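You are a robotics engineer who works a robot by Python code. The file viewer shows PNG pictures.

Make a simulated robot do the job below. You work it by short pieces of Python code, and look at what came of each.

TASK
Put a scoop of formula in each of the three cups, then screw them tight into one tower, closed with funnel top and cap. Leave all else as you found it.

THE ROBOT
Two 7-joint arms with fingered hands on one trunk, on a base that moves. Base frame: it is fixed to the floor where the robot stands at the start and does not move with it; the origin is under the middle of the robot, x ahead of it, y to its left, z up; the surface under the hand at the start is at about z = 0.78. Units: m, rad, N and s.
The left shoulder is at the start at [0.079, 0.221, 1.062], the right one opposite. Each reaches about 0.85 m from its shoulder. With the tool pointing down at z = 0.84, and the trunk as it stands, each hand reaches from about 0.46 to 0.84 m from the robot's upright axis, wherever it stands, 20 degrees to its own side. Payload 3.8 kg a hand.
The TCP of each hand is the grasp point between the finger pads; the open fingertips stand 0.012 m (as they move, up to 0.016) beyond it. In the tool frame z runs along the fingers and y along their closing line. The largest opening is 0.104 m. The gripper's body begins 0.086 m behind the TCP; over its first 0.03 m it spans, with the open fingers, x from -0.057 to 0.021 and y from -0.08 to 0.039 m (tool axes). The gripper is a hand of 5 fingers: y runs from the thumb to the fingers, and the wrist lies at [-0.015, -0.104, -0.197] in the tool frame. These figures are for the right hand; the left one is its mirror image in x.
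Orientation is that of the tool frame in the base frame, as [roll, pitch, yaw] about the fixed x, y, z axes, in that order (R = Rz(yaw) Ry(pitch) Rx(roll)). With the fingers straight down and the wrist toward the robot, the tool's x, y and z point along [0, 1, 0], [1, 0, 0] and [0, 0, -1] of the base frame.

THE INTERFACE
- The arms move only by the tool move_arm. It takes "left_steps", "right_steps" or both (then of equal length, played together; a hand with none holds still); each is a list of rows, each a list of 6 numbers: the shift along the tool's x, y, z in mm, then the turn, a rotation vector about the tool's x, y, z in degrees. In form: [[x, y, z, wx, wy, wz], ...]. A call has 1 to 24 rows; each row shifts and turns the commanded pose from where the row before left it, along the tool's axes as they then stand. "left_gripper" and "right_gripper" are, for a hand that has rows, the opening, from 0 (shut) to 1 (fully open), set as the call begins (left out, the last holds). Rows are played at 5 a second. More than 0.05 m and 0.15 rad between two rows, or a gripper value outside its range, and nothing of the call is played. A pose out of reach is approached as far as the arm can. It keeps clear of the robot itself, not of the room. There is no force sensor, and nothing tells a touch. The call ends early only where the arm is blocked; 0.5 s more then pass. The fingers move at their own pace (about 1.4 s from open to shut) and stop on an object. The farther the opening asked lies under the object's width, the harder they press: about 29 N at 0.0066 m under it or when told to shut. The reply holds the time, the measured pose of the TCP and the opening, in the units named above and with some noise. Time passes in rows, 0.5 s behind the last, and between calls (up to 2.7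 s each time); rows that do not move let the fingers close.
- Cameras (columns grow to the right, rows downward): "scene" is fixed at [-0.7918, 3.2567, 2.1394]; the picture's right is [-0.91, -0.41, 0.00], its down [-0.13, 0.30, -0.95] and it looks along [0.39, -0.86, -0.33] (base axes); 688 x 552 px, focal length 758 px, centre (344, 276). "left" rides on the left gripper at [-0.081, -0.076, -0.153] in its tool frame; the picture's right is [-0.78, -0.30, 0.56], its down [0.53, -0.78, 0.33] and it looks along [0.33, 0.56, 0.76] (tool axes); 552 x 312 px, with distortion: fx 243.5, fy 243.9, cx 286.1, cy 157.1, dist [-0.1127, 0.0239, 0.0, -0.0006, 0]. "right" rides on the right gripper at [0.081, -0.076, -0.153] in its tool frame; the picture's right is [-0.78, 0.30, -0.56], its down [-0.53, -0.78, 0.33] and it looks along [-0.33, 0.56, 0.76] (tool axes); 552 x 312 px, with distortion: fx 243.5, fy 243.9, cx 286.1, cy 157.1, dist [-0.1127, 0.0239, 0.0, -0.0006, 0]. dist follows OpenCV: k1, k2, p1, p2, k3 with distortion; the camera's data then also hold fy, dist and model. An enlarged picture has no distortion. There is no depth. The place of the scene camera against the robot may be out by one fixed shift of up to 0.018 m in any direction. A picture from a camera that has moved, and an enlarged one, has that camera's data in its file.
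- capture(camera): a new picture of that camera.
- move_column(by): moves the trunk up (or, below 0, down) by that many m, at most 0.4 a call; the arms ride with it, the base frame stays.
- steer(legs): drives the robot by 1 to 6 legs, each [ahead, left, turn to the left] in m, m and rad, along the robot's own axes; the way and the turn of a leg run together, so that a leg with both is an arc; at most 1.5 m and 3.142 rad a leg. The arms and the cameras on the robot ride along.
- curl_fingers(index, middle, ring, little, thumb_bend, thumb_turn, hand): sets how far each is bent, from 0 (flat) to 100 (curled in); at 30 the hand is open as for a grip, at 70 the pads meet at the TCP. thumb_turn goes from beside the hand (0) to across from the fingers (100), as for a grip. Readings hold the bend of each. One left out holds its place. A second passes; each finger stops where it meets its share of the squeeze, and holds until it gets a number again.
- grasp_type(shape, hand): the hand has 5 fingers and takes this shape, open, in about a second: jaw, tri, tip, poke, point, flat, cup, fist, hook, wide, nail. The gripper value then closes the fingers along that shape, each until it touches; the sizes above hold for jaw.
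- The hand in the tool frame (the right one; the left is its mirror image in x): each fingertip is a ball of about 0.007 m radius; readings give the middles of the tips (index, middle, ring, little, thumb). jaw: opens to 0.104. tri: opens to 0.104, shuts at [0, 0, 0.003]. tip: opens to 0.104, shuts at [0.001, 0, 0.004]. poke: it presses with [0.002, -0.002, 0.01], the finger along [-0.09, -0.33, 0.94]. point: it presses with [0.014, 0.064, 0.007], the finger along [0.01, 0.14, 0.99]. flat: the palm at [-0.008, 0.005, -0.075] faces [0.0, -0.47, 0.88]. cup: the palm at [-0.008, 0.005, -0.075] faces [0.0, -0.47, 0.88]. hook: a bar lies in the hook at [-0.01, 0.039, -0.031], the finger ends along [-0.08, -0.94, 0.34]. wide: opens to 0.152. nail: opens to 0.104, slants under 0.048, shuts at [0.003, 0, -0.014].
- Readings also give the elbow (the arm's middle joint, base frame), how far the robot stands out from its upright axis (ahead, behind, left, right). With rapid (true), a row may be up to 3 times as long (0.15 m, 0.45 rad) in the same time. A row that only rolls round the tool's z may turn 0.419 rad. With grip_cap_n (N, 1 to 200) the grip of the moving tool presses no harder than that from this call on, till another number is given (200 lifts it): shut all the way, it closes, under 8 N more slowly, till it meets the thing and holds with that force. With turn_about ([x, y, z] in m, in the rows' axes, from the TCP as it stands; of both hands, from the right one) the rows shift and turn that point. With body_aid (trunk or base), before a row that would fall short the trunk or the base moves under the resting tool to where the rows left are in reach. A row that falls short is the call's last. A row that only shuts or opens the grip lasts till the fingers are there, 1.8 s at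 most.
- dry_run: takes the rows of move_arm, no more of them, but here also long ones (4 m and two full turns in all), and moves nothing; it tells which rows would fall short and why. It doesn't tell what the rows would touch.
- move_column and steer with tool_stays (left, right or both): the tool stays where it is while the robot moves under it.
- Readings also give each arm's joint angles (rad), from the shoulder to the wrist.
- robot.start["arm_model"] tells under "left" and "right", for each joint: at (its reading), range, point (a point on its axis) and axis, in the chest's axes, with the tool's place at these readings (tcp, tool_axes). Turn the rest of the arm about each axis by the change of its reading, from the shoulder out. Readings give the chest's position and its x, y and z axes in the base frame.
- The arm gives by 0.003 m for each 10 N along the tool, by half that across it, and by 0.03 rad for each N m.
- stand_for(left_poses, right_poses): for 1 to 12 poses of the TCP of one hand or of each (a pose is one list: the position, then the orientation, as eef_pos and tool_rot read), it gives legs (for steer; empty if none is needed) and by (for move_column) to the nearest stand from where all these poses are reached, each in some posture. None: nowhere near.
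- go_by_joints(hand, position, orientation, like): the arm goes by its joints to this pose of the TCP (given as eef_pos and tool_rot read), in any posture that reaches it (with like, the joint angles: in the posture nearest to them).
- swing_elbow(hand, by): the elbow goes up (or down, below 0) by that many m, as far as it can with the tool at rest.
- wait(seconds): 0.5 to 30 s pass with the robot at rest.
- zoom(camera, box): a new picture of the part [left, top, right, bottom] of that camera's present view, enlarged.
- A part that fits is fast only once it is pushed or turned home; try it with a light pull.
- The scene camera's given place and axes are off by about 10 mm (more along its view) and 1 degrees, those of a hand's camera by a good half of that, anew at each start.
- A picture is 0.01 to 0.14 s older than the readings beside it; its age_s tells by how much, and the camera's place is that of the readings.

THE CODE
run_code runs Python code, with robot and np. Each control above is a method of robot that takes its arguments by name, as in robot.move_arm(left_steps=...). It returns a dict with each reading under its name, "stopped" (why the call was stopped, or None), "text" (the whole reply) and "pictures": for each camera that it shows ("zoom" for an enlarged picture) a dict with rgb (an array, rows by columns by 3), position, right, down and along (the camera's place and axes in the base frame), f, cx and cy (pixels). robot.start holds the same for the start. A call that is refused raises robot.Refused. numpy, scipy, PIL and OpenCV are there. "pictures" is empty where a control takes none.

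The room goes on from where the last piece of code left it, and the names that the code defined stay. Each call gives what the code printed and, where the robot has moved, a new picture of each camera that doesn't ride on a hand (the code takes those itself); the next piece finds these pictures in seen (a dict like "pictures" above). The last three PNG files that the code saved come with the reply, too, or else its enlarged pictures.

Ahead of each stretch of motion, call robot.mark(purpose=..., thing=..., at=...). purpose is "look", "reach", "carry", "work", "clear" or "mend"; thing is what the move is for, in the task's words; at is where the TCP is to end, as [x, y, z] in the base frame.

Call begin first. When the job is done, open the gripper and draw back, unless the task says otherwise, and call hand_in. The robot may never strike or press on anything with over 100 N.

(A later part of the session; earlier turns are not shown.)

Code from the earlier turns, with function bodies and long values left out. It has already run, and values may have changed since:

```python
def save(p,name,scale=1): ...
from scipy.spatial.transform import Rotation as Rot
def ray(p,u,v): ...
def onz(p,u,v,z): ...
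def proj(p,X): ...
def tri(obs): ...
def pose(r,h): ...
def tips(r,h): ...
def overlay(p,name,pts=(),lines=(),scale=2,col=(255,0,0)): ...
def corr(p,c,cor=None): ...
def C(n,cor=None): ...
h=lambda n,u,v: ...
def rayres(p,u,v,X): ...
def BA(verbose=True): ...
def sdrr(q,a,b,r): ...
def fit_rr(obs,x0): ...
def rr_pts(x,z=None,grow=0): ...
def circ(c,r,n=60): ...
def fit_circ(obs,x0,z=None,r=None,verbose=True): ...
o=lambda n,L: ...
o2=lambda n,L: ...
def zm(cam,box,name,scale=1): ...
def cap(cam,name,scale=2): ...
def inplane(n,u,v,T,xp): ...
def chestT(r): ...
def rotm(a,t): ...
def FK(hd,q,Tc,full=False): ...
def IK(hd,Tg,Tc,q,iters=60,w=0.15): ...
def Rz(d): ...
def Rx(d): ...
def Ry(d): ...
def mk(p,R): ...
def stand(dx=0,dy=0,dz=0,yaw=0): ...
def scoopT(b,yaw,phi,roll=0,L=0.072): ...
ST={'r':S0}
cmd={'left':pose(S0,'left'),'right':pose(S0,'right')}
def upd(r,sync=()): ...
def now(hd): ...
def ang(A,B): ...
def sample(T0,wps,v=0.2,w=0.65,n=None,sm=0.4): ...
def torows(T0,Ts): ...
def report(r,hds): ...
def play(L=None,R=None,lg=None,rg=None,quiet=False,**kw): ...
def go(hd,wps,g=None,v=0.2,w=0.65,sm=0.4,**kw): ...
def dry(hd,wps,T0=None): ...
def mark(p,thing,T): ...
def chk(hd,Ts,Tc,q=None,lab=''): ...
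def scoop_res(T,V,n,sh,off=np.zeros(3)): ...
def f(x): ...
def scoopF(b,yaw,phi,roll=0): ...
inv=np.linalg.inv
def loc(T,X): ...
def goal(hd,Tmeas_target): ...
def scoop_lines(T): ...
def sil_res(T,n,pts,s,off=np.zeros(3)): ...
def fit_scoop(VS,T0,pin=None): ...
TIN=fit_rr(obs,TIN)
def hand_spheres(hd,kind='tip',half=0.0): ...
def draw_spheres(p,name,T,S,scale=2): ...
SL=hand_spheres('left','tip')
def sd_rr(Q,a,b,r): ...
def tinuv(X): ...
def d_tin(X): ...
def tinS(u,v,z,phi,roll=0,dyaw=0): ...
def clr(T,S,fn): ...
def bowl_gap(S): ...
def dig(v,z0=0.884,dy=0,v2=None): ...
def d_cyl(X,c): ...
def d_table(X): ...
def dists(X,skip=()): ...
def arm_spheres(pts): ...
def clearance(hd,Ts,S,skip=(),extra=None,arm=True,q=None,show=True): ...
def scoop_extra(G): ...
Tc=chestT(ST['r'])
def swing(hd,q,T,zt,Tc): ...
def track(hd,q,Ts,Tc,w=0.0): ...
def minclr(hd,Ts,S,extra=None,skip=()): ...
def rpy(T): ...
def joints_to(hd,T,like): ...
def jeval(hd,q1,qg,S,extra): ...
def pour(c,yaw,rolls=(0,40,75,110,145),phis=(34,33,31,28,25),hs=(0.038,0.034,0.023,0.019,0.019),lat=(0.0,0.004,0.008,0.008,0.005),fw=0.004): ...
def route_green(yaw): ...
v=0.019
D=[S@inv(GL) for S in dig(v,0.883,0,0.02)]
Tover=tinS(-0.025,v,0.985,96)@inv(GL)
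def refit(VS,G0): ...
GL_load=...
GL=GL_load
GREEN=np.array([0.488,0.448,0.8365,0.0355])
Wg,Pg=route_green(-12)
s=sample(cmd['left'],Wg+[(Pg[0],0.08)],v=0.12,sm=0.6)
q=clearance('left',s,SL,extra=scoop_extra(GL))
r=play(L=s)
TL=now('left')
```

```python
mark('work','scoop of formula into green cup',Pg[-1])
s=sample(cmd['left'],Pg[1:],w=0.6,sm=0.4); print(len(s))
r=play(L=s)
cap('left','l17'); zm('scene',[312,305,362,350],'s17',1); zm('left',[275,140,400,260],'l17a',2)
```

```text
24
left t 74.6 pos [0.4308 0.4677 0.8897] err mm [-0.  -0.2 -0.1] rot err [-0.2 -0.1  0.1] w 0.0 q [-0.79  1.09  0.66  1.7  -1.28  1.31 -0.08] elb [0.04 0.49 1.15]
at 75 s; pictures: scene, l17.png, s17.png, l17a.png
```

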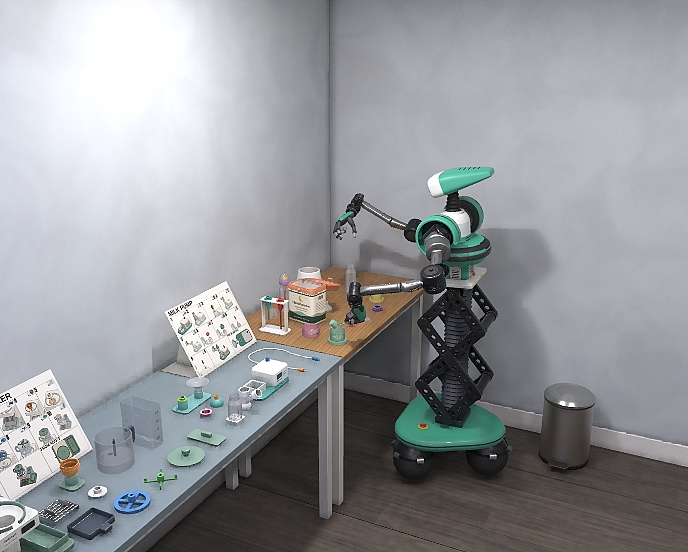

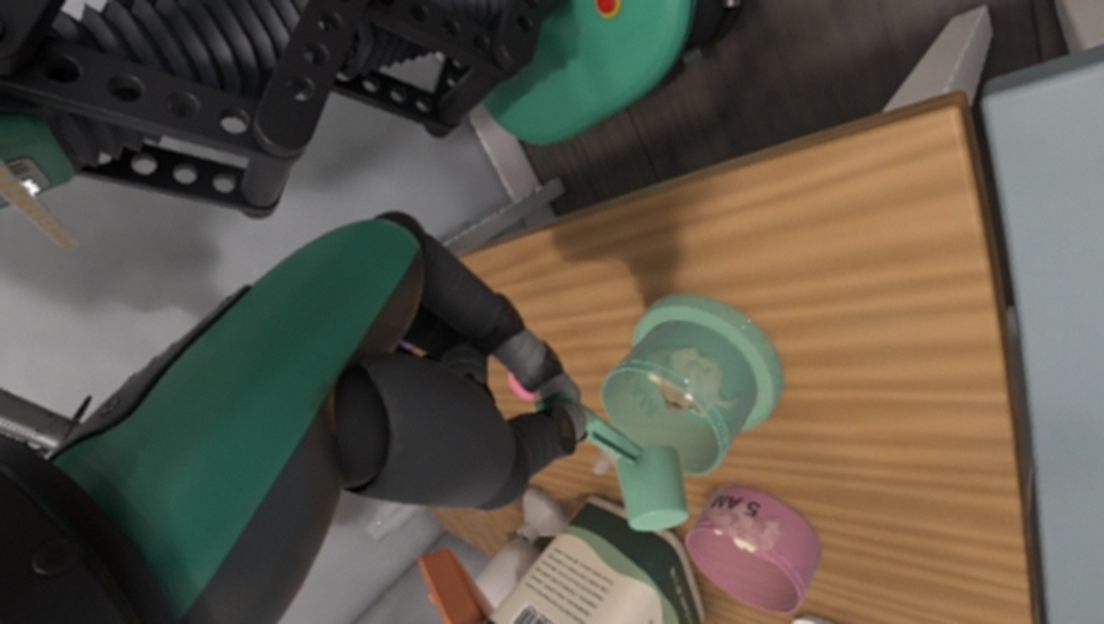

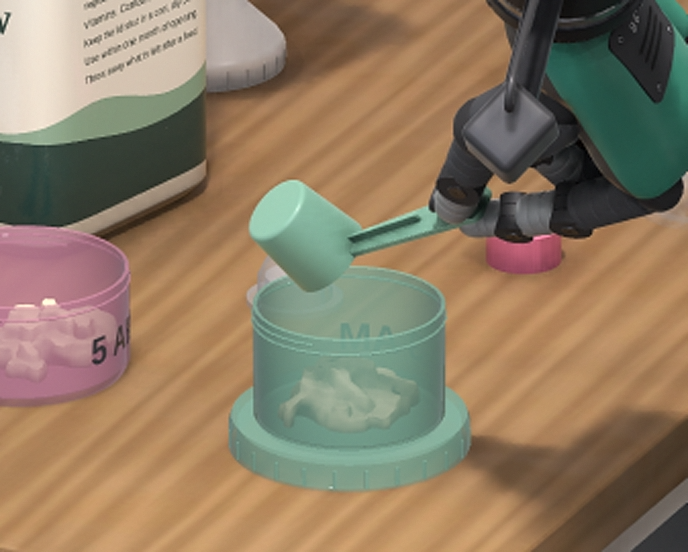

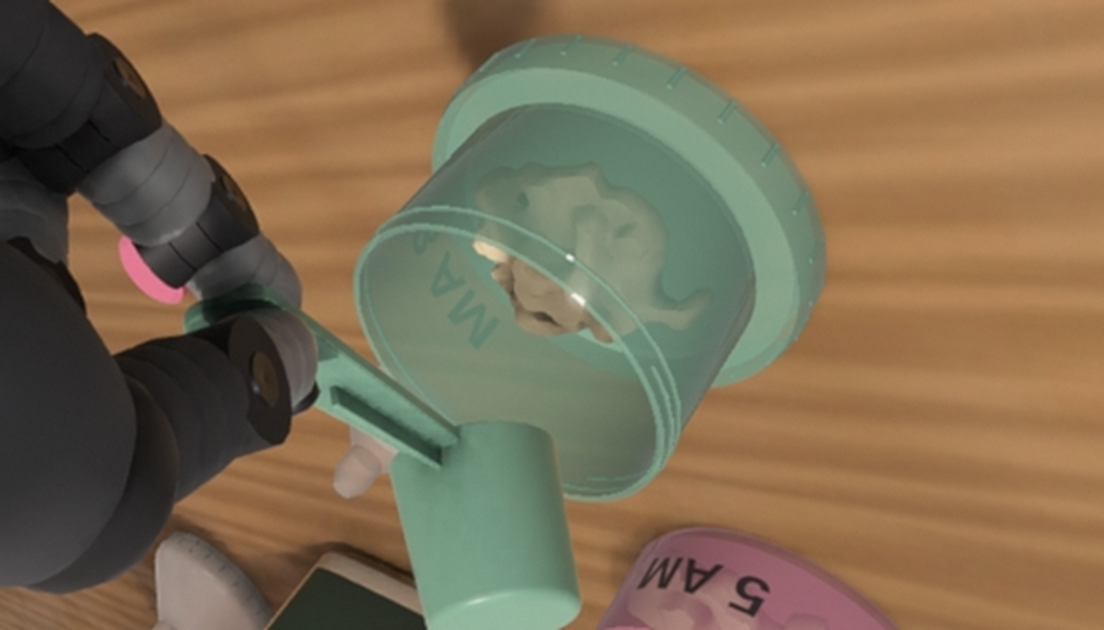

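```python
GL=GL_free=mk([0.001,-0.009,0.0713],Rot.from_rotvec([9.5,1,9],degrees=True).as_matrix())
qn=np.array(ST['r']['left_joint angles']); v=-0.002
Tover=tinS(-0.025,v,0.985,96)@inv(GL); D=[S@inv(GL) for S in dig(v,0.882)]
routes={'A':[scoopF([0.492,0.452,0.875],-12,30,90),scoopF([0.50,0.44,0.90],-12,33,40),scoopF([0.55,0.39,0.97],-12,35,0),tinS(-0.07,v+0.02,1.03,60)],
 'B':[scoopF([0.492,0.452,0.875],-12,30,90),scoopF([0.52,0.42,0.90],-8,33,25),scoopF([0.57,0.34,0.98],-5,35,-10),tinS(-0.06,v,1.03,65,-5,5)],
 'C':[scoopF([0.492,0.452,0.875],-12,30,100),scoopF([0.53,0.39,0.91],-12,33,40),scoopF([0.58,0.31,0.99],-12,40,0),tinS(-0.05,v,1.03,70)]}
for k,Wb in routes.items():
    Wb=[S@inv(GL) for S in Wb]+[Tover]
    Q=track('left',qn,sample(cmd['left'],Wb,v=0.03,w=0.1),Tc); print(k); print(np.round(Q[::len(Q)//8],2),np.round(Q[-1],2))
    print('clr',minclr('left',sample(cmd['left'],Wb)[3:],SL,scoop_extra(GL)))
    dry('left',Wb+D)
```

```text
A
[[-0.8   1.09  0.68  1.72 -1.28  1.32 -0.07  1.14  0.  ]
 [-0.68  1.05  0.6   1.53 -0.97  1.41  0.05  1.12  0.  ]
 [-0.6   0.97  0.55  1.4  -0.72  1.45  0.25  1.1   0.  ]
 [-0.61  0.84  0.56  1.43 -0.51  1.36  0.51  1.08  0.  ]
 [-0.67  0.68  0.59  1.58 -0.34  1.13  0.77  1.06  0.  ]
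 [-0.74  0.53  0.59  1.95 -0.2   0.62  0.99  1.05  0.  ]
 [-0.72  0.9   0.54  2.23 -0.07 -0.11  1.19  1.1   0.  ]
 [-0.64  1.76  0.53  2.06  0.56 -0.47  1.29  1.27  0.  ]] [-0.78  2.38  0.54  1.59  1.68 -0.51  0.67  1.37  0.  ]
clr 0.008213627449040639
left dry: left hand would fall short: row 12, 13, 14, 15 (row 12: joint 1, 7 at its end (1 is at the shoulder); short by 0.007 m and 0.087 rad; another posture of the arm reaches the last pose; with body_aid the robot looks for a place from which the rows are in reach)
left fingertips at the last pose, as now bent (base frame): [[0.7, 0.276, 1.019], [0.641, 0.3, 1.02], [0.637, 0.318, 1.016], [0.635, 0.331, 1.014], [0.697, 0.277, 1.009]]
B
[[-0.8   1.09  0.68  1.72 -1.28  1.32 -0.07  1.14  0.  ]
 [-0.68  1.05  0.6   1.53 -0.97  1.41  0.05  1.12  0.  ]
 [-0.6   0.97  0.55  1.4  -0.72  1.45  0.25  1.1   0.  ]
 [-0.6   0.81  0.55  1.45 -0.52  1.32  0.49  1.07  0.  ]
 [-0.65  0.63  0.56  1.62 -0.36  1.06  0.71  1.05  0.  ]
 [-0.7   0.42  0.52  1.95 -0.24  0.61  0.86  1.03  0.  ]
 [-0.58  0.25  0.35  2.34 -0.2  -0.08  0.87  1.    0.  ]
 [ 0.15  0.99 -0.03  2.23  0.38 -0.94  0.86  1.08  0.  ]
 [ 0.82  0.82 -0.46  1.73  0.77 -1.3   0.41  1.1   0.  ]] [ 0.93  0.75 -0.52  1.59  0.8  -1.37  0.32  1.11  0.  ]
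clr 0.008268923442412035
left dry: every row is in reach
left fingertips at the last pose, as now bent (base frame): [[0.7, 0.276, 1.019], [0.641, 0.3, 1.02], [0.638, 0.318, 1.016], [0.635, 0.331, 1.014], [0.697, 0.277, 1.009]]
C
[[-0.8   1.09  0.68  1.72 -1.28  1.32 -0.07  1.14  0.  ]
 [-0.7   1.06  0.62  1.55 -0.99  1.41  0.05  1.13  0.  ]
 [-0.62  0.98  0.57  1.45 -0.76  1.44  0.24  1.11  0.  ]
 [-0.6   0.86  0.54  1.51 -0.58  1.31  0.49  1.08  0.  ]
 [-0.63  0.71  0.53  1.66 -0.43  1.08  0.71  1.06  0.  ]
 [-0.7   0.59  0.51  2.   -0.33  0.6   0.93  1.05  0.  ]
 [-0.65  0.64  0.4   2.32 -0.23 -0.07  1.09  1.05  0.  ]
 [-0.41  1.8   0.28  2.14  0.34 -0.48  1.55  1.29  0.  ]
 [-0.58  2.57 -0.05  1.71  1.04  0.1   1.81  1.42  0.17]] [-0.62  2.57 -0.05  1.64  0.56  0.15  2.32  1.41  0.2 ]
clr 0.010152257636573014
left dry: every row is in reach
left fingertips at the last pose, as now bent (base frame): [[0.7, 0.276, 1.019], [0.641, 0.3, 1.02], [0.638, 0.318, 1.016], [0.635, 0.331, 1.014], [0.697, 0.277, 1.008]]
at 75 s; pictures: scene
```

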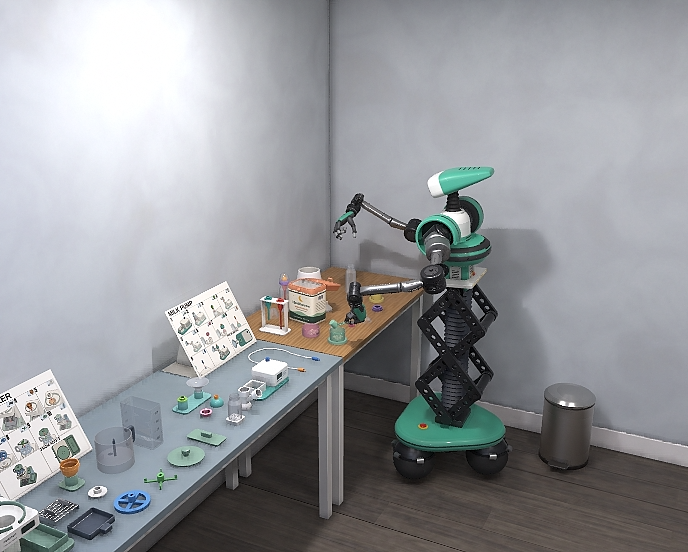

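```python
routes={'D':[scoopF([0.492,0.452,0.875],-12,30,90),scoopF([0.52,0.43,0.91],-8,32,20),scoopF([0.62,0.34,1.01],-8,28,-8),tinS(-0.01,v,1.035,48,-8,3),tinS(-0.025,v,1.02,78,-3)],
 'E':[scoopF([0.492,0.452,0.875],-12,30,90),scoopF([0.52,0.42,0.91],-8,33,22),scoopF([0.59,0.34,1.0],-5,32,-12),tinS(-0.04,v,1.035,58,-10,6)]}
for k,Wb in routes.items():
    Wb=[S@inv(GL) for S in Wb]+[Tover]
    Q=track('left',qn,sample(cmd['left'],Wb,v=0.03,w=0.1),Tc); print(k); print(np.round(Q[::len(Q)//12],2),np.round(Q[-1],2))
    clearance('left',sample(cmd['left'],Wb),SL,extra=scoop_extra(GL),arm=False)
    dry('left',Wb+D)
```

```text
D
[[-0.8   1.09  0.68  1.72 -1.28  1.32 -0.07  1.14  0.  ]
 [-0.71  1.07  0.62  1.58 -1.05  1.39  0.01  1.13  0.  ]
 [-0.64  1.02  0.57  1.46 -0.86  1.44  0.13  1.11  0.  ]
 [-0.6   0.95  0.55  1.4  -0.69  1.45  0.28  1.1   0.  ]
 [-0.59  0.85  0.55  1.42 -0.54  1.37  0.45  1.08  0.  ]
 [-0.62  0.72  0.56  1.51 -0.42  1.22  0.61  1.06  0.  ]
 [-0.65  0.59  0.57  1.64 -0.31  1.02  0.75  1.04  0.  ]
 [-0.65  0.46  0.54  1.85 -0.21  0.71  0.86  1.03  0.  ]
 [-0.49  0.31  0.4   2.11 -0.17  0.27  0.88  0.99  0.  ]
 [-0.22  0.51  0.18  2.19 -0.12 -0.3   0.89  0.99  0.  ]
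 [ 0.19  0.82 -0.09  2.11  0.23 -0.74  0.82  1.04  0.  ]
 [ 0.57  0.93 -0.31  1.96  0.66 -1.05  0.58  1.09  0.  ]
 [ 0.9   0.77 -0.51  1.64  0.8  -1.34  0.35  1.11  0.  ]] [ 0.93  0.75 -0.53  1.59  0.81 -1.37  0.33  1.11  0.  ]
3:green/o83 4:green/o83 6:green/o83 8:green/o83 10:green/o83 12:green/o83 15:green/o83 17:green/o83 21:green/o83 23:green/o95 24:green/o95 25:green/o95 27:green/o95 29:green/o95 31:green/o95 33:green/o95 35:green/o94 39:green/o106 50:green/o106 79:green/o105 81:tin/o82 53:tin/o82 35:tin/o93 23:tin/o93 32:tin/o104 49:tin/o104 52:tin/o94 50:tin/o104 46:tin/o105 41:tin/o105 34:tin/o93 25:tin/o93 19:tin/o93 17:tin/o93 | margin 9.00 err 0.000
left dry: every row is in reach
left fingertips at the last pose, as now bent (base frame): [[0.7, 0.276, 1.019], [0.641, 0.3, 1.02], [0.638, 0.318, 1.017], [0.635, 0.331, 1.014], [0.697, 0.277, 1.009]]
E
[[-0.8   1.09  0.68  1.72 -1.28  1.32 -0.07  1.14  0.  ]
 [-0.71  1.07  0.62  1.58 -1.05  1.39  0.01  1.13  0.  ]
 [-0.64  1.02  0.57  1.46 -0.85  1.44  0.13  1.11  0.  ]
 [-0.6   0.95  0.55  1.4  -0.69  1.45  0.28  1.1   0.  ]
 [-0.6   0.84  0.55  1.44 -0.55  1.35  0.46  1.08  0.  ]
 [-0.63  0.72  0.57  1.54 -0.43  1.19  0.63  1.06  0.  ]
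 [-0.67  0.58  0.57  1.69 -0.32  0.98  0.77  1.04  0.  ]
 [-0.69  0.43  0.54  1.93 -0.23  0.64  0.87  1.03  0.  ]
 [-0.59  0.24  0.42  2.21 -0.19  0.19  0.87  1.    0.  ]
 [-0.33  0.43  0.24  2.34 -0.12 -0.46  0.86  0.98  0.  ]
 [ 0.22  0.72 -0.05  2.18  0.25 -1.01  0.74  1.02  0.  ]
 [ 0.58  0.77 -0.24  1.92  0.58 -1.23  0.5   1.06  0.  ]] [ 0.88  0.67 -0.41  1.59  0.72 -1.43  0.27  1.09  0.  ]
3:green/o83 4:green/o83 6:green/o83 8:green/o83 10:green/o83 13:green/o83 15:green/o83 18:green/o83 21:green/o83 24:green/o95 25:green/o95 26:green/o95 28:green/o95 30:green/o95 32:green/o95 34:green/o94 37:green/o94 43:green/o106 59:green/o106 85:green/o104 89:tin/o82 70:tin/o82 53:tin/o81 40:tin/o81 29:tin/o93 36:tin/o93 39:tin/o93 34:tin/o93 27:tin/o93 22:tin/o93 19:tin/o93 18:tin/o93 17:tin/o93 | margin 9.00 err 0.000
left dry: every row is in reach
left fingertips at the last pose, as now bent (base frame): [[0.7, 0.276, 1.019], [0.641, 0.3, 1.02], [0.637, 0.318, 1.016], [0.635, 0.331, 1.014], [0.697, 0.277, 1.008]]
at 75 s; pictures: scene
```

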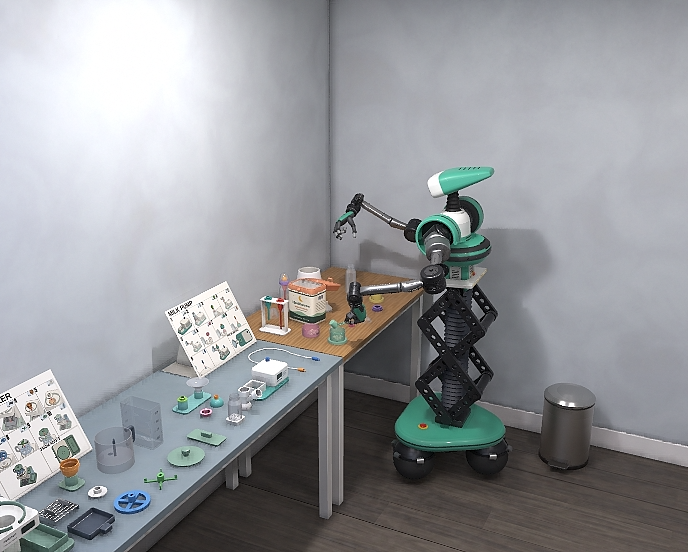

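```python
Tover=tinS(-0.025,v,0.995,94)@inv(GL)
Wb=[S@inv(GL) for S in routes['E']]+[Tover]
s=sample(cmd['left'],Wb,w=0.7,v=0.2); print(len(s))
mark('carry','scoop',Tover)
r=play(L=s[:13])
q=proj(corr(robot.capture(camera='right')['pictures']['right'],'right'),(now('left')@GL)[:3,3])[0]
zm('right',[q[0]-40,q[1]-25,q[0]+40,q[1]+25],'r18',1)
r=play(L=s[13:])
zm('left',[235,130,440,300],'l18',2); TL=now('left'); overlay(C('l18'),'o1.png',lines=scoop_lines(TL@GL)+[rr_pts(TIN),rr_pts(TIN,0.902,0.002)]+[np.array([tinS(u,vv,0.9,0)[:3,3] for u in (-0.05,0.06)]) for vv in (-0.02,0,0.02)])
```

```text
31
left t 77.6 pos [0.4471 0.4467 0.9318] err mm [ 0.2 -0.6  0.9] rot err [-0.2  0.   0.1] w 0.0 q [-0.62  0.73  0.55  1.52 -0.44  1.22  0.6 ] elb [0.01 0.43 1.06]
left t 81.5 pos [0.6987 0.2767 1.0671] err mm [-0.6 -0.5  0.3] rot err [ 0.2 -0.   0.1] w 0.0 q [ 0.86  0.7  -0.41  1.63  0.74 -1.4   0.29] elb [0.3 0.4 1.1]
at 82 s; pictures: scene, r18.png, l18.png, o1.png
```

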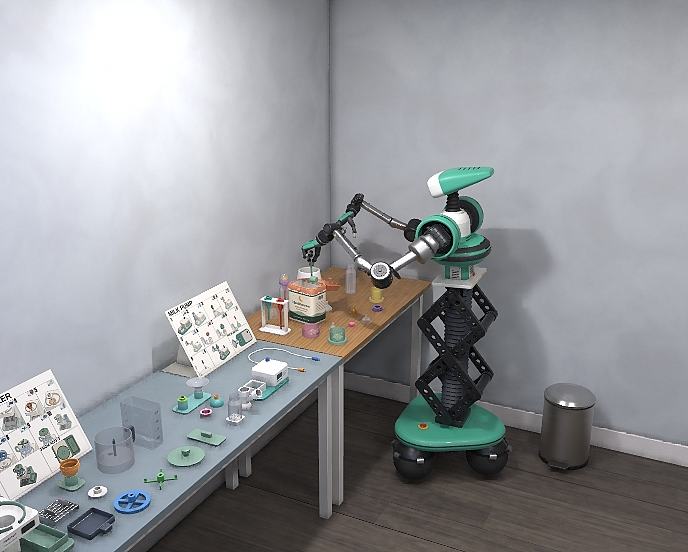

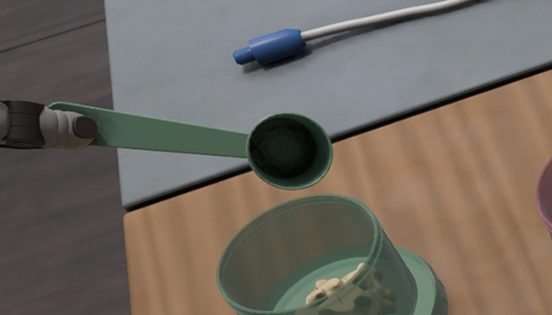

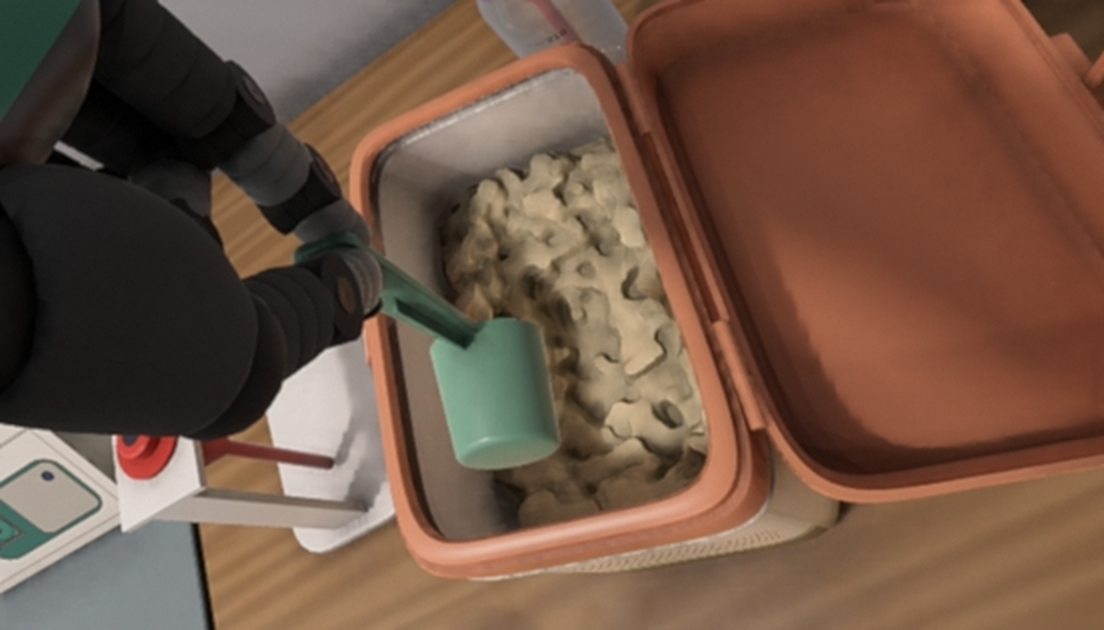

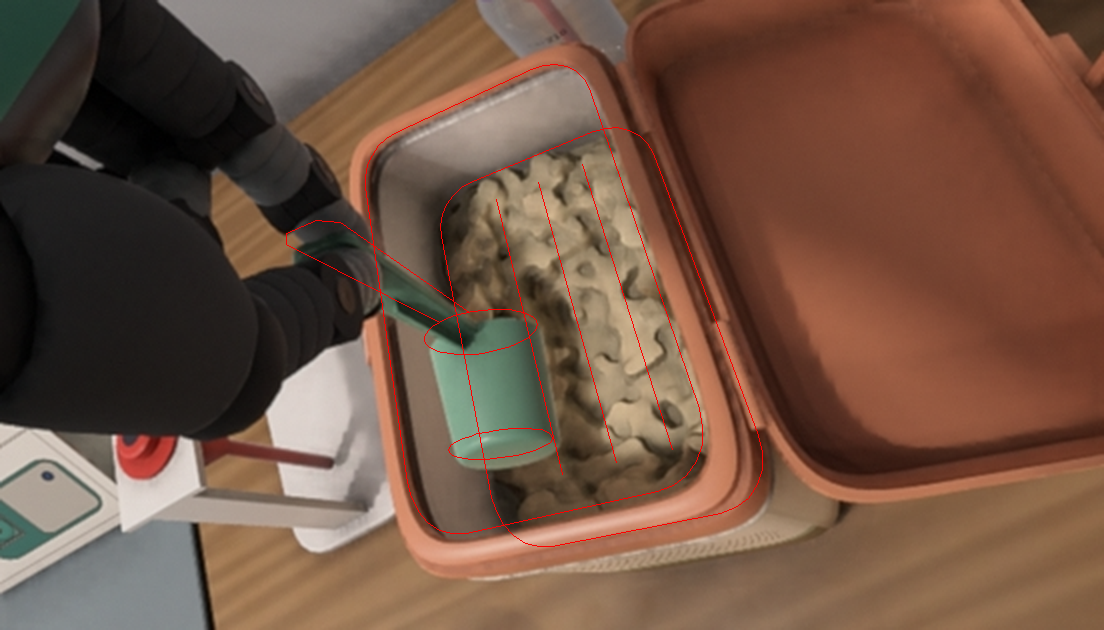

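```python
v=-0.011
GL=mk([0.001,-0.0085,0.0713],Rot.from_rotvec([8.5,1,9],degrees=True).as_matrix())
D=[S@inv(GL) for S in dig(v,0.882)]
s=sample(cmd['left'],[(D[0],0.1)]+[(d,0.038,0.32) for d in D[1:7]]+[(d,0.06,0.4) for d in D[7:]],sm=0.3); print(len(s))
clearance('left',s,SL)
mark('work','scoop of formula',D[-1])
r=play(L=s)
print(r['left_fingertips'])
zm('right',[238,76,318,131],'r19',2); zm('left',[265,185,385,280],'l19',2); zm('scene',[285,255,325,290],'s19',1)
```

```text
28
93:tin/h45 77:tin/h45 60:tin/h45 43:tin/h45 33:tin/h45 29:tin/h45 27:tin/h46 25:tin/h47 23:tin/h48 22:tin/h48 21:tin/h50 20:tin/h50 18:tin/h53 15:tin/h53 12:tin/h53 11:tin/h54 8:tin/h54 7:tin/h54 7:tin/h53 6:tin/h53 5:tin/h53 4:tin/h53 5:tin/h53 6:tin/h53 7:tin/h53 11:tin/h53 16:tin/h53 18:tin/h53 | margin 0.62 err 0.000
left t 88.2 pos [0.6941 0.2703 1.0151] err mm [-0.1  1.1 -0. ] rot err [ 0.2 -0.1  0. ] w 0.0 q [ 0.1   0.39 -0.08  1.54  0.22  0.49  0.36] elb [0.16 0.33 0.97]
[[-0.0025, 0.0049, 0.004], [0.008, -0.0017, -0.0583], [0.0257, -0.0039, -0.0657], [0.0375, -0.0049, -0.0714], [-0.0001, -0.0057, 0.002]]
at 88 s; pictures: scene, r19.png, l19.png, s19.png
```

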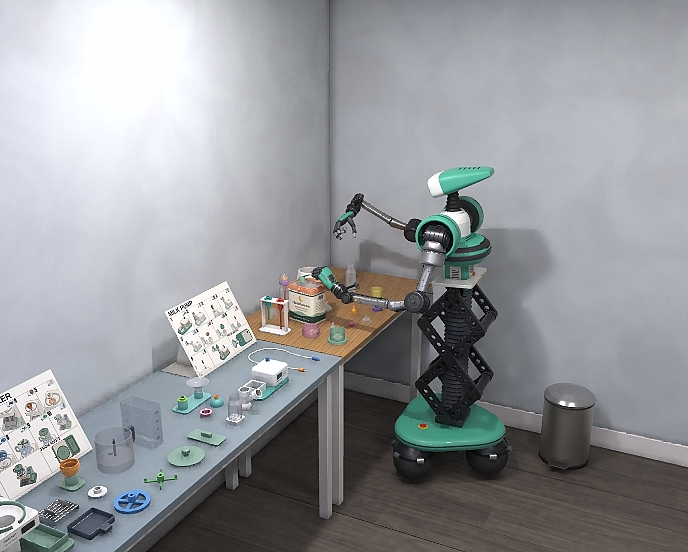

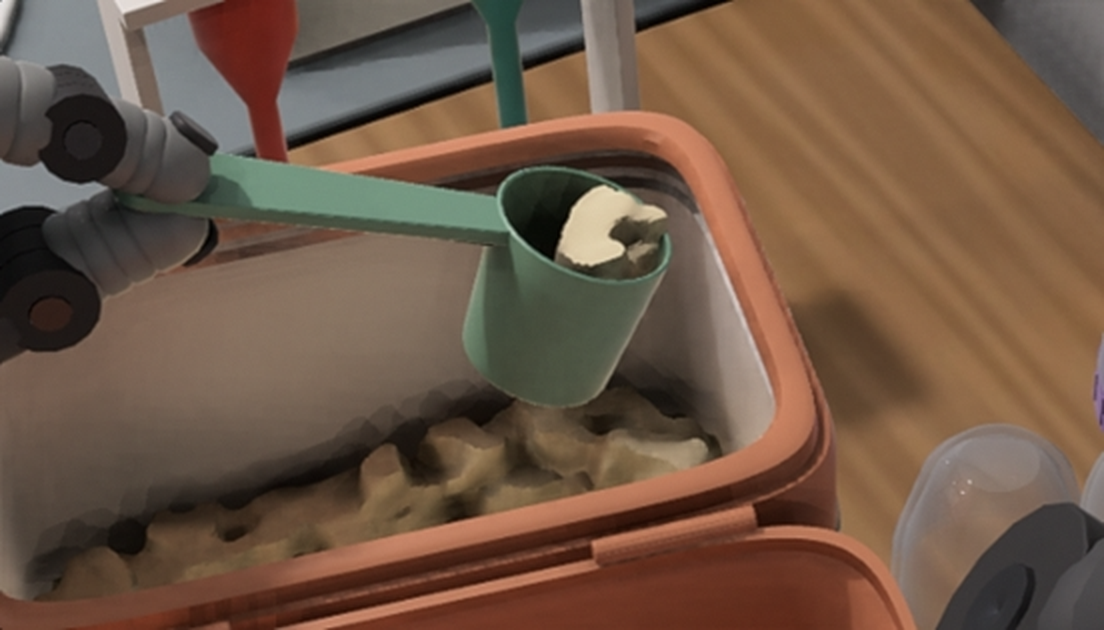

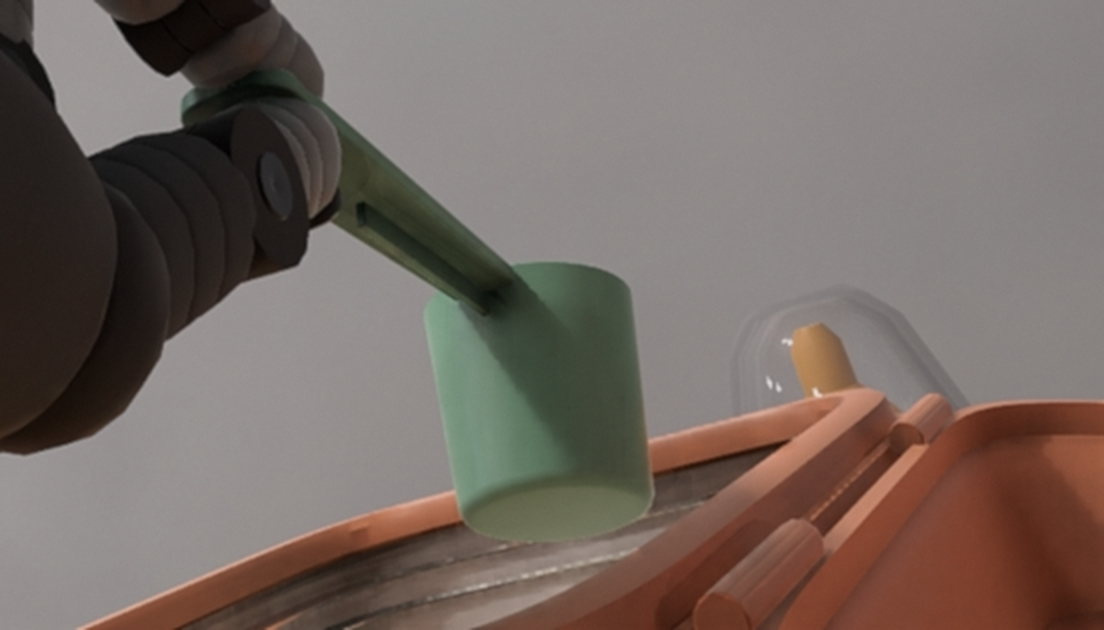

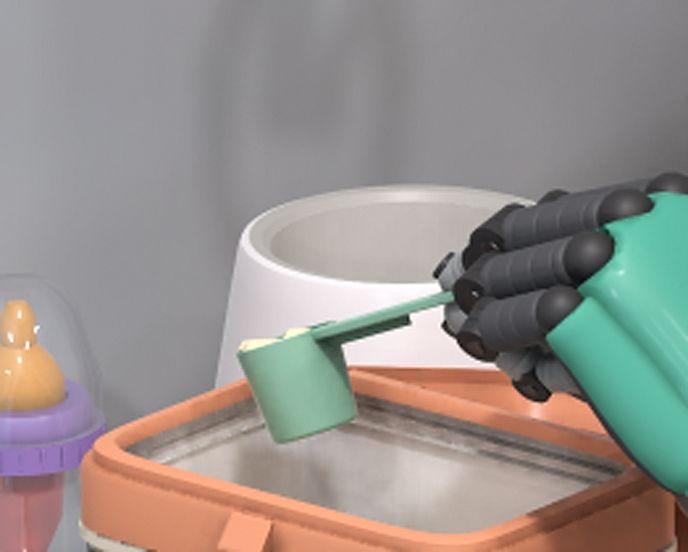

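```python
GL=mk([0.001,-0.0095,0.0715],Rot.from_rotvec([9.5,1,9],degrees=True).as_matrix())
Tlook=tinS(-0.022,0.004,0.965,86)@inv(GL)
Wb=[tinS(0.02,-0.004,0.99,45)@inv(GL),Tlook]
s=sample(cmd['left'],Wb,v=0.12); clearance('left',s,SL,extra=scoop_extra(GL)); dry('left',Wb)
mark('mend','scoop of formula',Tlook)
r=play(L=s)
zm('left',[235,110,440,290],'l20',2); TL=now('left'); overlay(C('l20'),'o1.png',lines=scoop_lines(TL@GL)+[rr_pts(TIN),rr_pts(TIN,0.902,0.002)]+[np.array([tinS(u,vv,0.9,0)[:3,3] for u in (-0.05,0.06)]) for vv in (-0.02,0,0.02)])
zm('right',[215,78,315,138],'r20',2)
```

```text
22:tin/o96 23:tin/o96 25:tin/o96 27:tin/o96 29:tin/o96 30:tin/o96 31:tin/o84 29:tin/o78 25:tin/o113 19:tin/o113 17:tin/o102 | margin 0.60 err 0.000
left dry: every row is in reach
left fingertips at the last pose, as now bent (base frame): [[0.7, 0.282, 1.035], [0.68, 0.297, 1.094], [0.678, 0.314, 1.099], [0.677, 0.327, 1.103], [0.689, 0.285, 1.034]]
left t 91.0 pos [0.6934 0.2853 1.0362] err mm [-1.   0.6 -0.5] rot err [-0.1 -0.3  0.1] w 0.0 q [ 0.67  0.81 -0.39  1.74  0.74 -1.13  0.36] elb [0.26 0.43 1.09]
at 91 s; pictures: scene, l20.png, o1.png, r20.png
```

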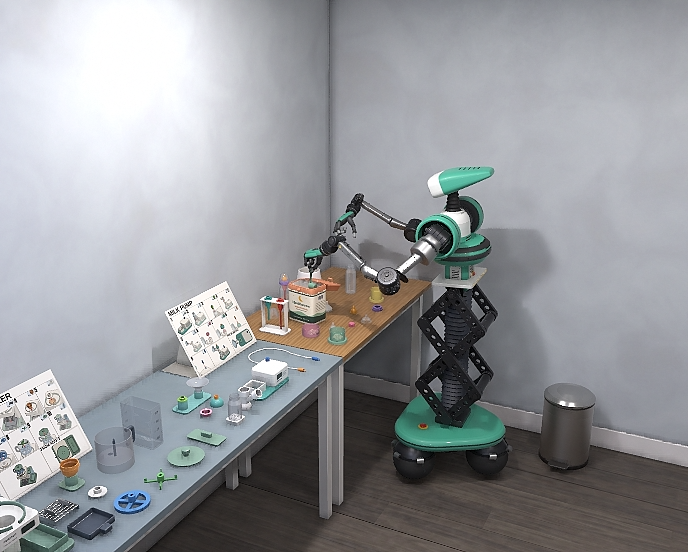

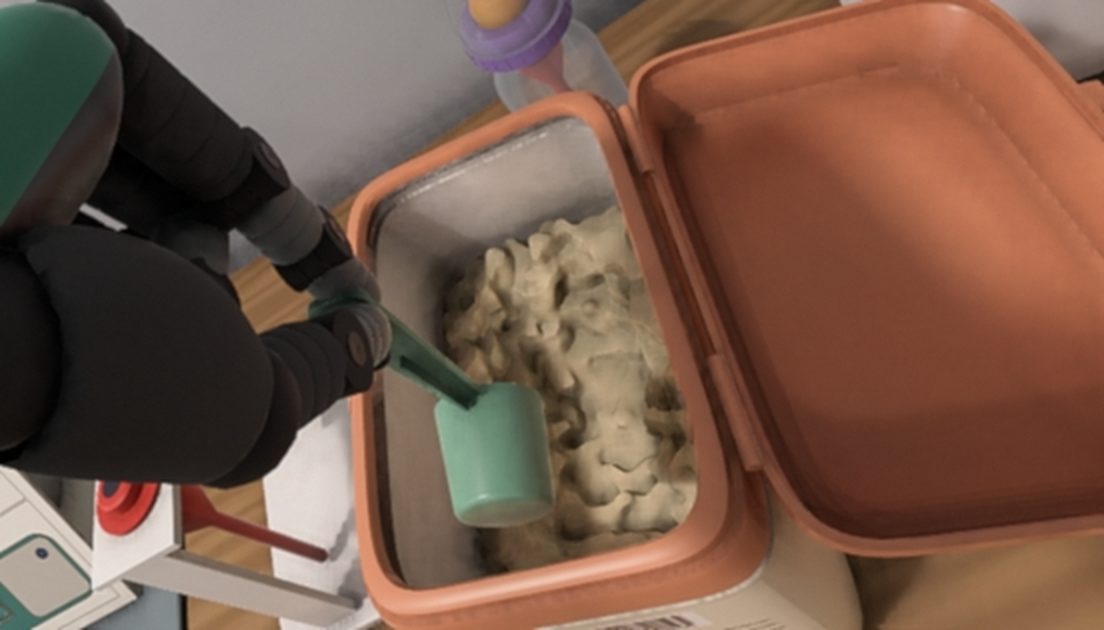

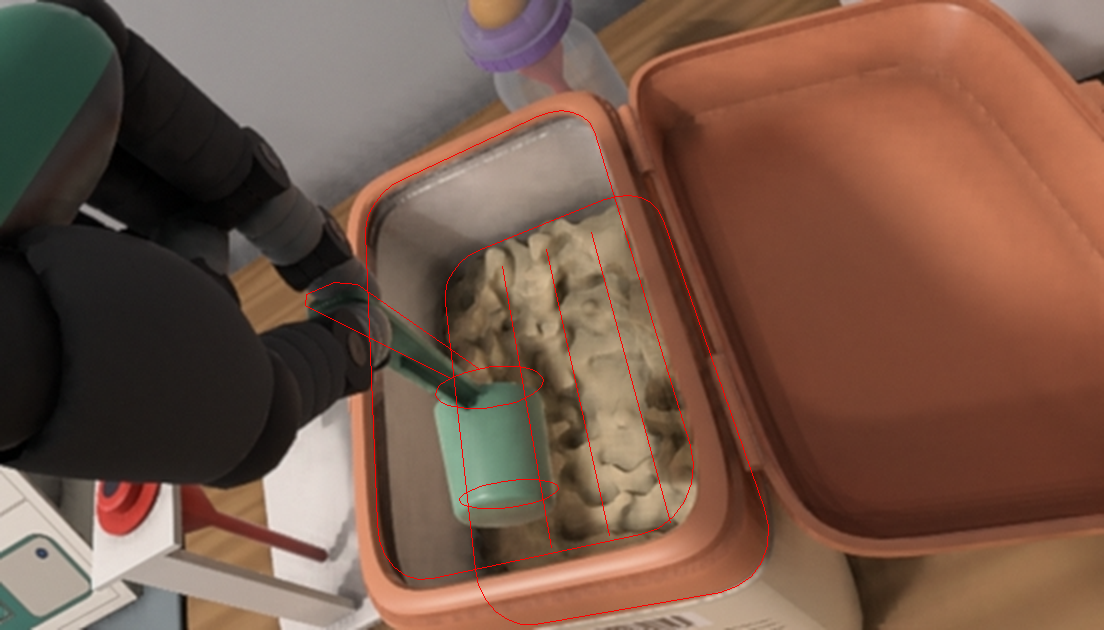

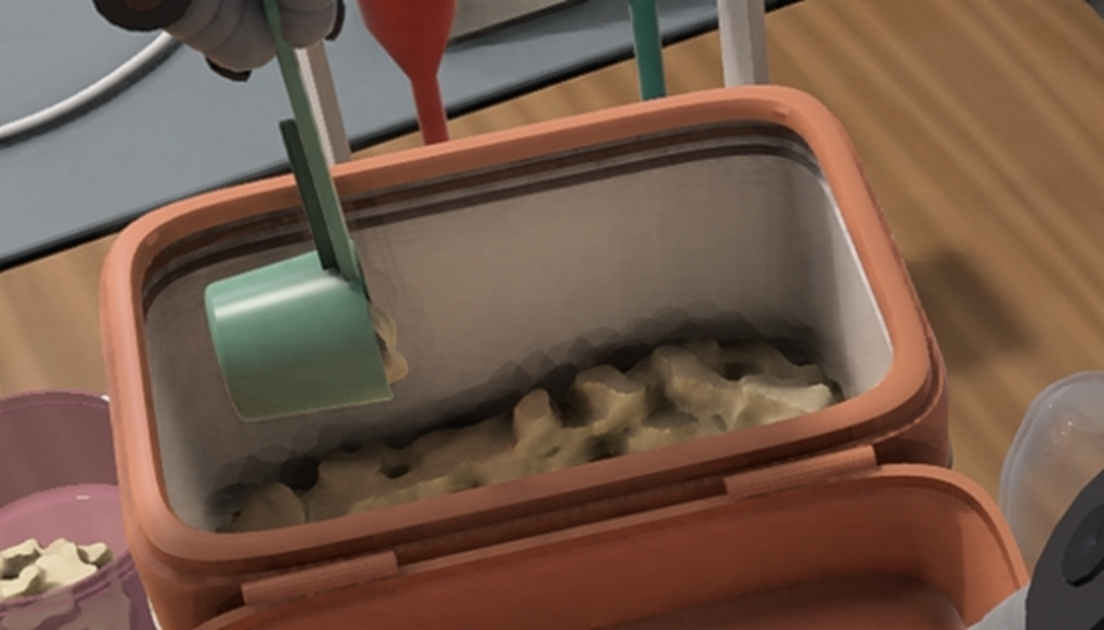

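```python
GL=refit({'l20':dict(sil=[(435,410),(445,465),(456,516),(480,526),(510,527),(540,519),(553,505),(548,450),(542,396),(520,385),(495,383)],s=2),
 'r20':dict(sil=[(206,298),(215,350),(238,412),(300,413),(392,398),(215,283),(300,255)],s=2)},GL)
def dig2(v,z0):
    K=[(-0.024,z0+0.042,100),(-0.016,z0+0.014,96),(0.005,z0,88),(0.030,z0,76),(0.048,z0+0.008,67),(0.051,0.90,59),(0.049,0.918,51),(0.047,0.94,42),(0.045,0.965,31),(0.043,0.995,21)]
    return [tinS(u,v,z,ph) for u,z,ph in K]
D=[S@inv(GL) for S in dig2(0.008,0.877)]
s=sample(cmd['left'],[(D[0],0.08)]+[(d,0.038,0.32) for d in D[1:7]]+[(d,0.06,0.4) for d in D[7:]],sm=0.3); print(len(s))
clearance('left',s,SL); print([round(bowl_gap(T@GL)*1000) for T in s]); dry('left',D)
```

```text
rms 0.4831326410956185 offs [ 0.0006  0.0006  0.0009 -0.001  -0.0005 -0.0009]
[ 0.0038 -0.0132  0.0708] [12.3409  2.5944 10.1181] pinch in scoop [-0.001  -0.0015 -0.0692]
28
64:tin/h45 56:tin/h45 46:tin/h45 38:tin/h0 34:tin/h0 32:tin/h45 30:tin/h26 24:tin/h26 18:tin/h26 13:tin/h26 12:tin/h26 11:tin/h26 10:tin/h29 9:tin/h30 8:tin/h30 9:tin/h30 10:tin/h30 12:tin/h30 12:tin/h54 11:tin/h53 9:tin/h53 9:tin/h53 10:tin/h53 11:tin/h53 13:tin/h53 16:tin/h53 20:tin/h53 21:tin/h53 | margin 0.78 err 0.000
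[13, 13, 14, 14, 16, 19, 21, 22, 22, 22, 22, 22, 22, 22, 22, 16, 13, 11, 10, 10, 10, 10, 10, 10, 11, 11, 11, 11]
left dry: every row is in reach
left fingertips at the last pose, as now bent (base frame): [[0.704, 0.285, 1.024], [0.645, 0.31, 1.025], [0.642, 0.328, 1.021], [0.64, 0.341, 1.018], [0.7, 0.286, 1.013]]
at 91 s; pictures: scene
```

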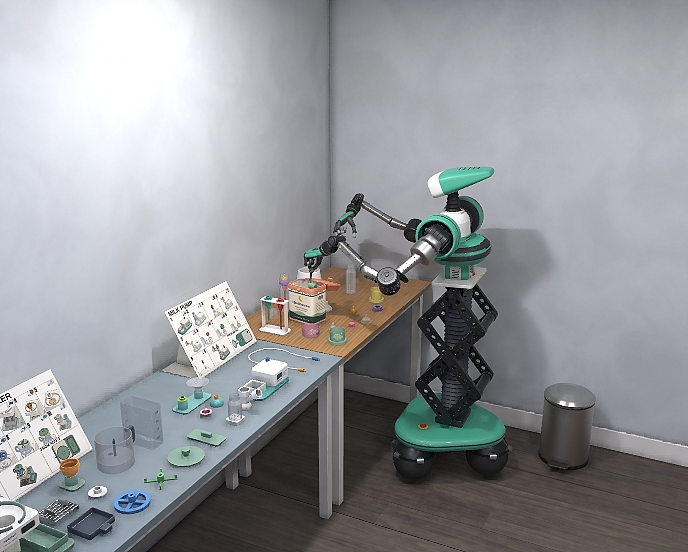

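```python
mark('mend','scoop of formula',D[-1])
r=play(L=s)
print(r['left_fingertips'])
zm('right',[238,73,318,128],'r21',2); zm('left',[265,185,385,280],'l21',2); zm('scene',[285,255,325,290],'s21',1)
```

```text
left t 97.9 pos [0.6989 0.2879 1.0189] err mm [-0.6  0.8 -0.1] rot err [ 0.1 -0.1  0.1] w 0.0005 q [ 0.14  0.47 -0.12  1.49  0.34  0.53  0.35] elb [0.17 0.35 0.98]
[[-0.0022, 0.0038, 0.0034], [0.008, -0.0017, -0.0583], [0.0257, -0.0039, -0.0657], [0.0375, -0.0049, -0.0714], [-0.0012, -0.0059, 0.0022]]
at 98 s; pictures: scene, r21.png, l21.png, s21.png
```

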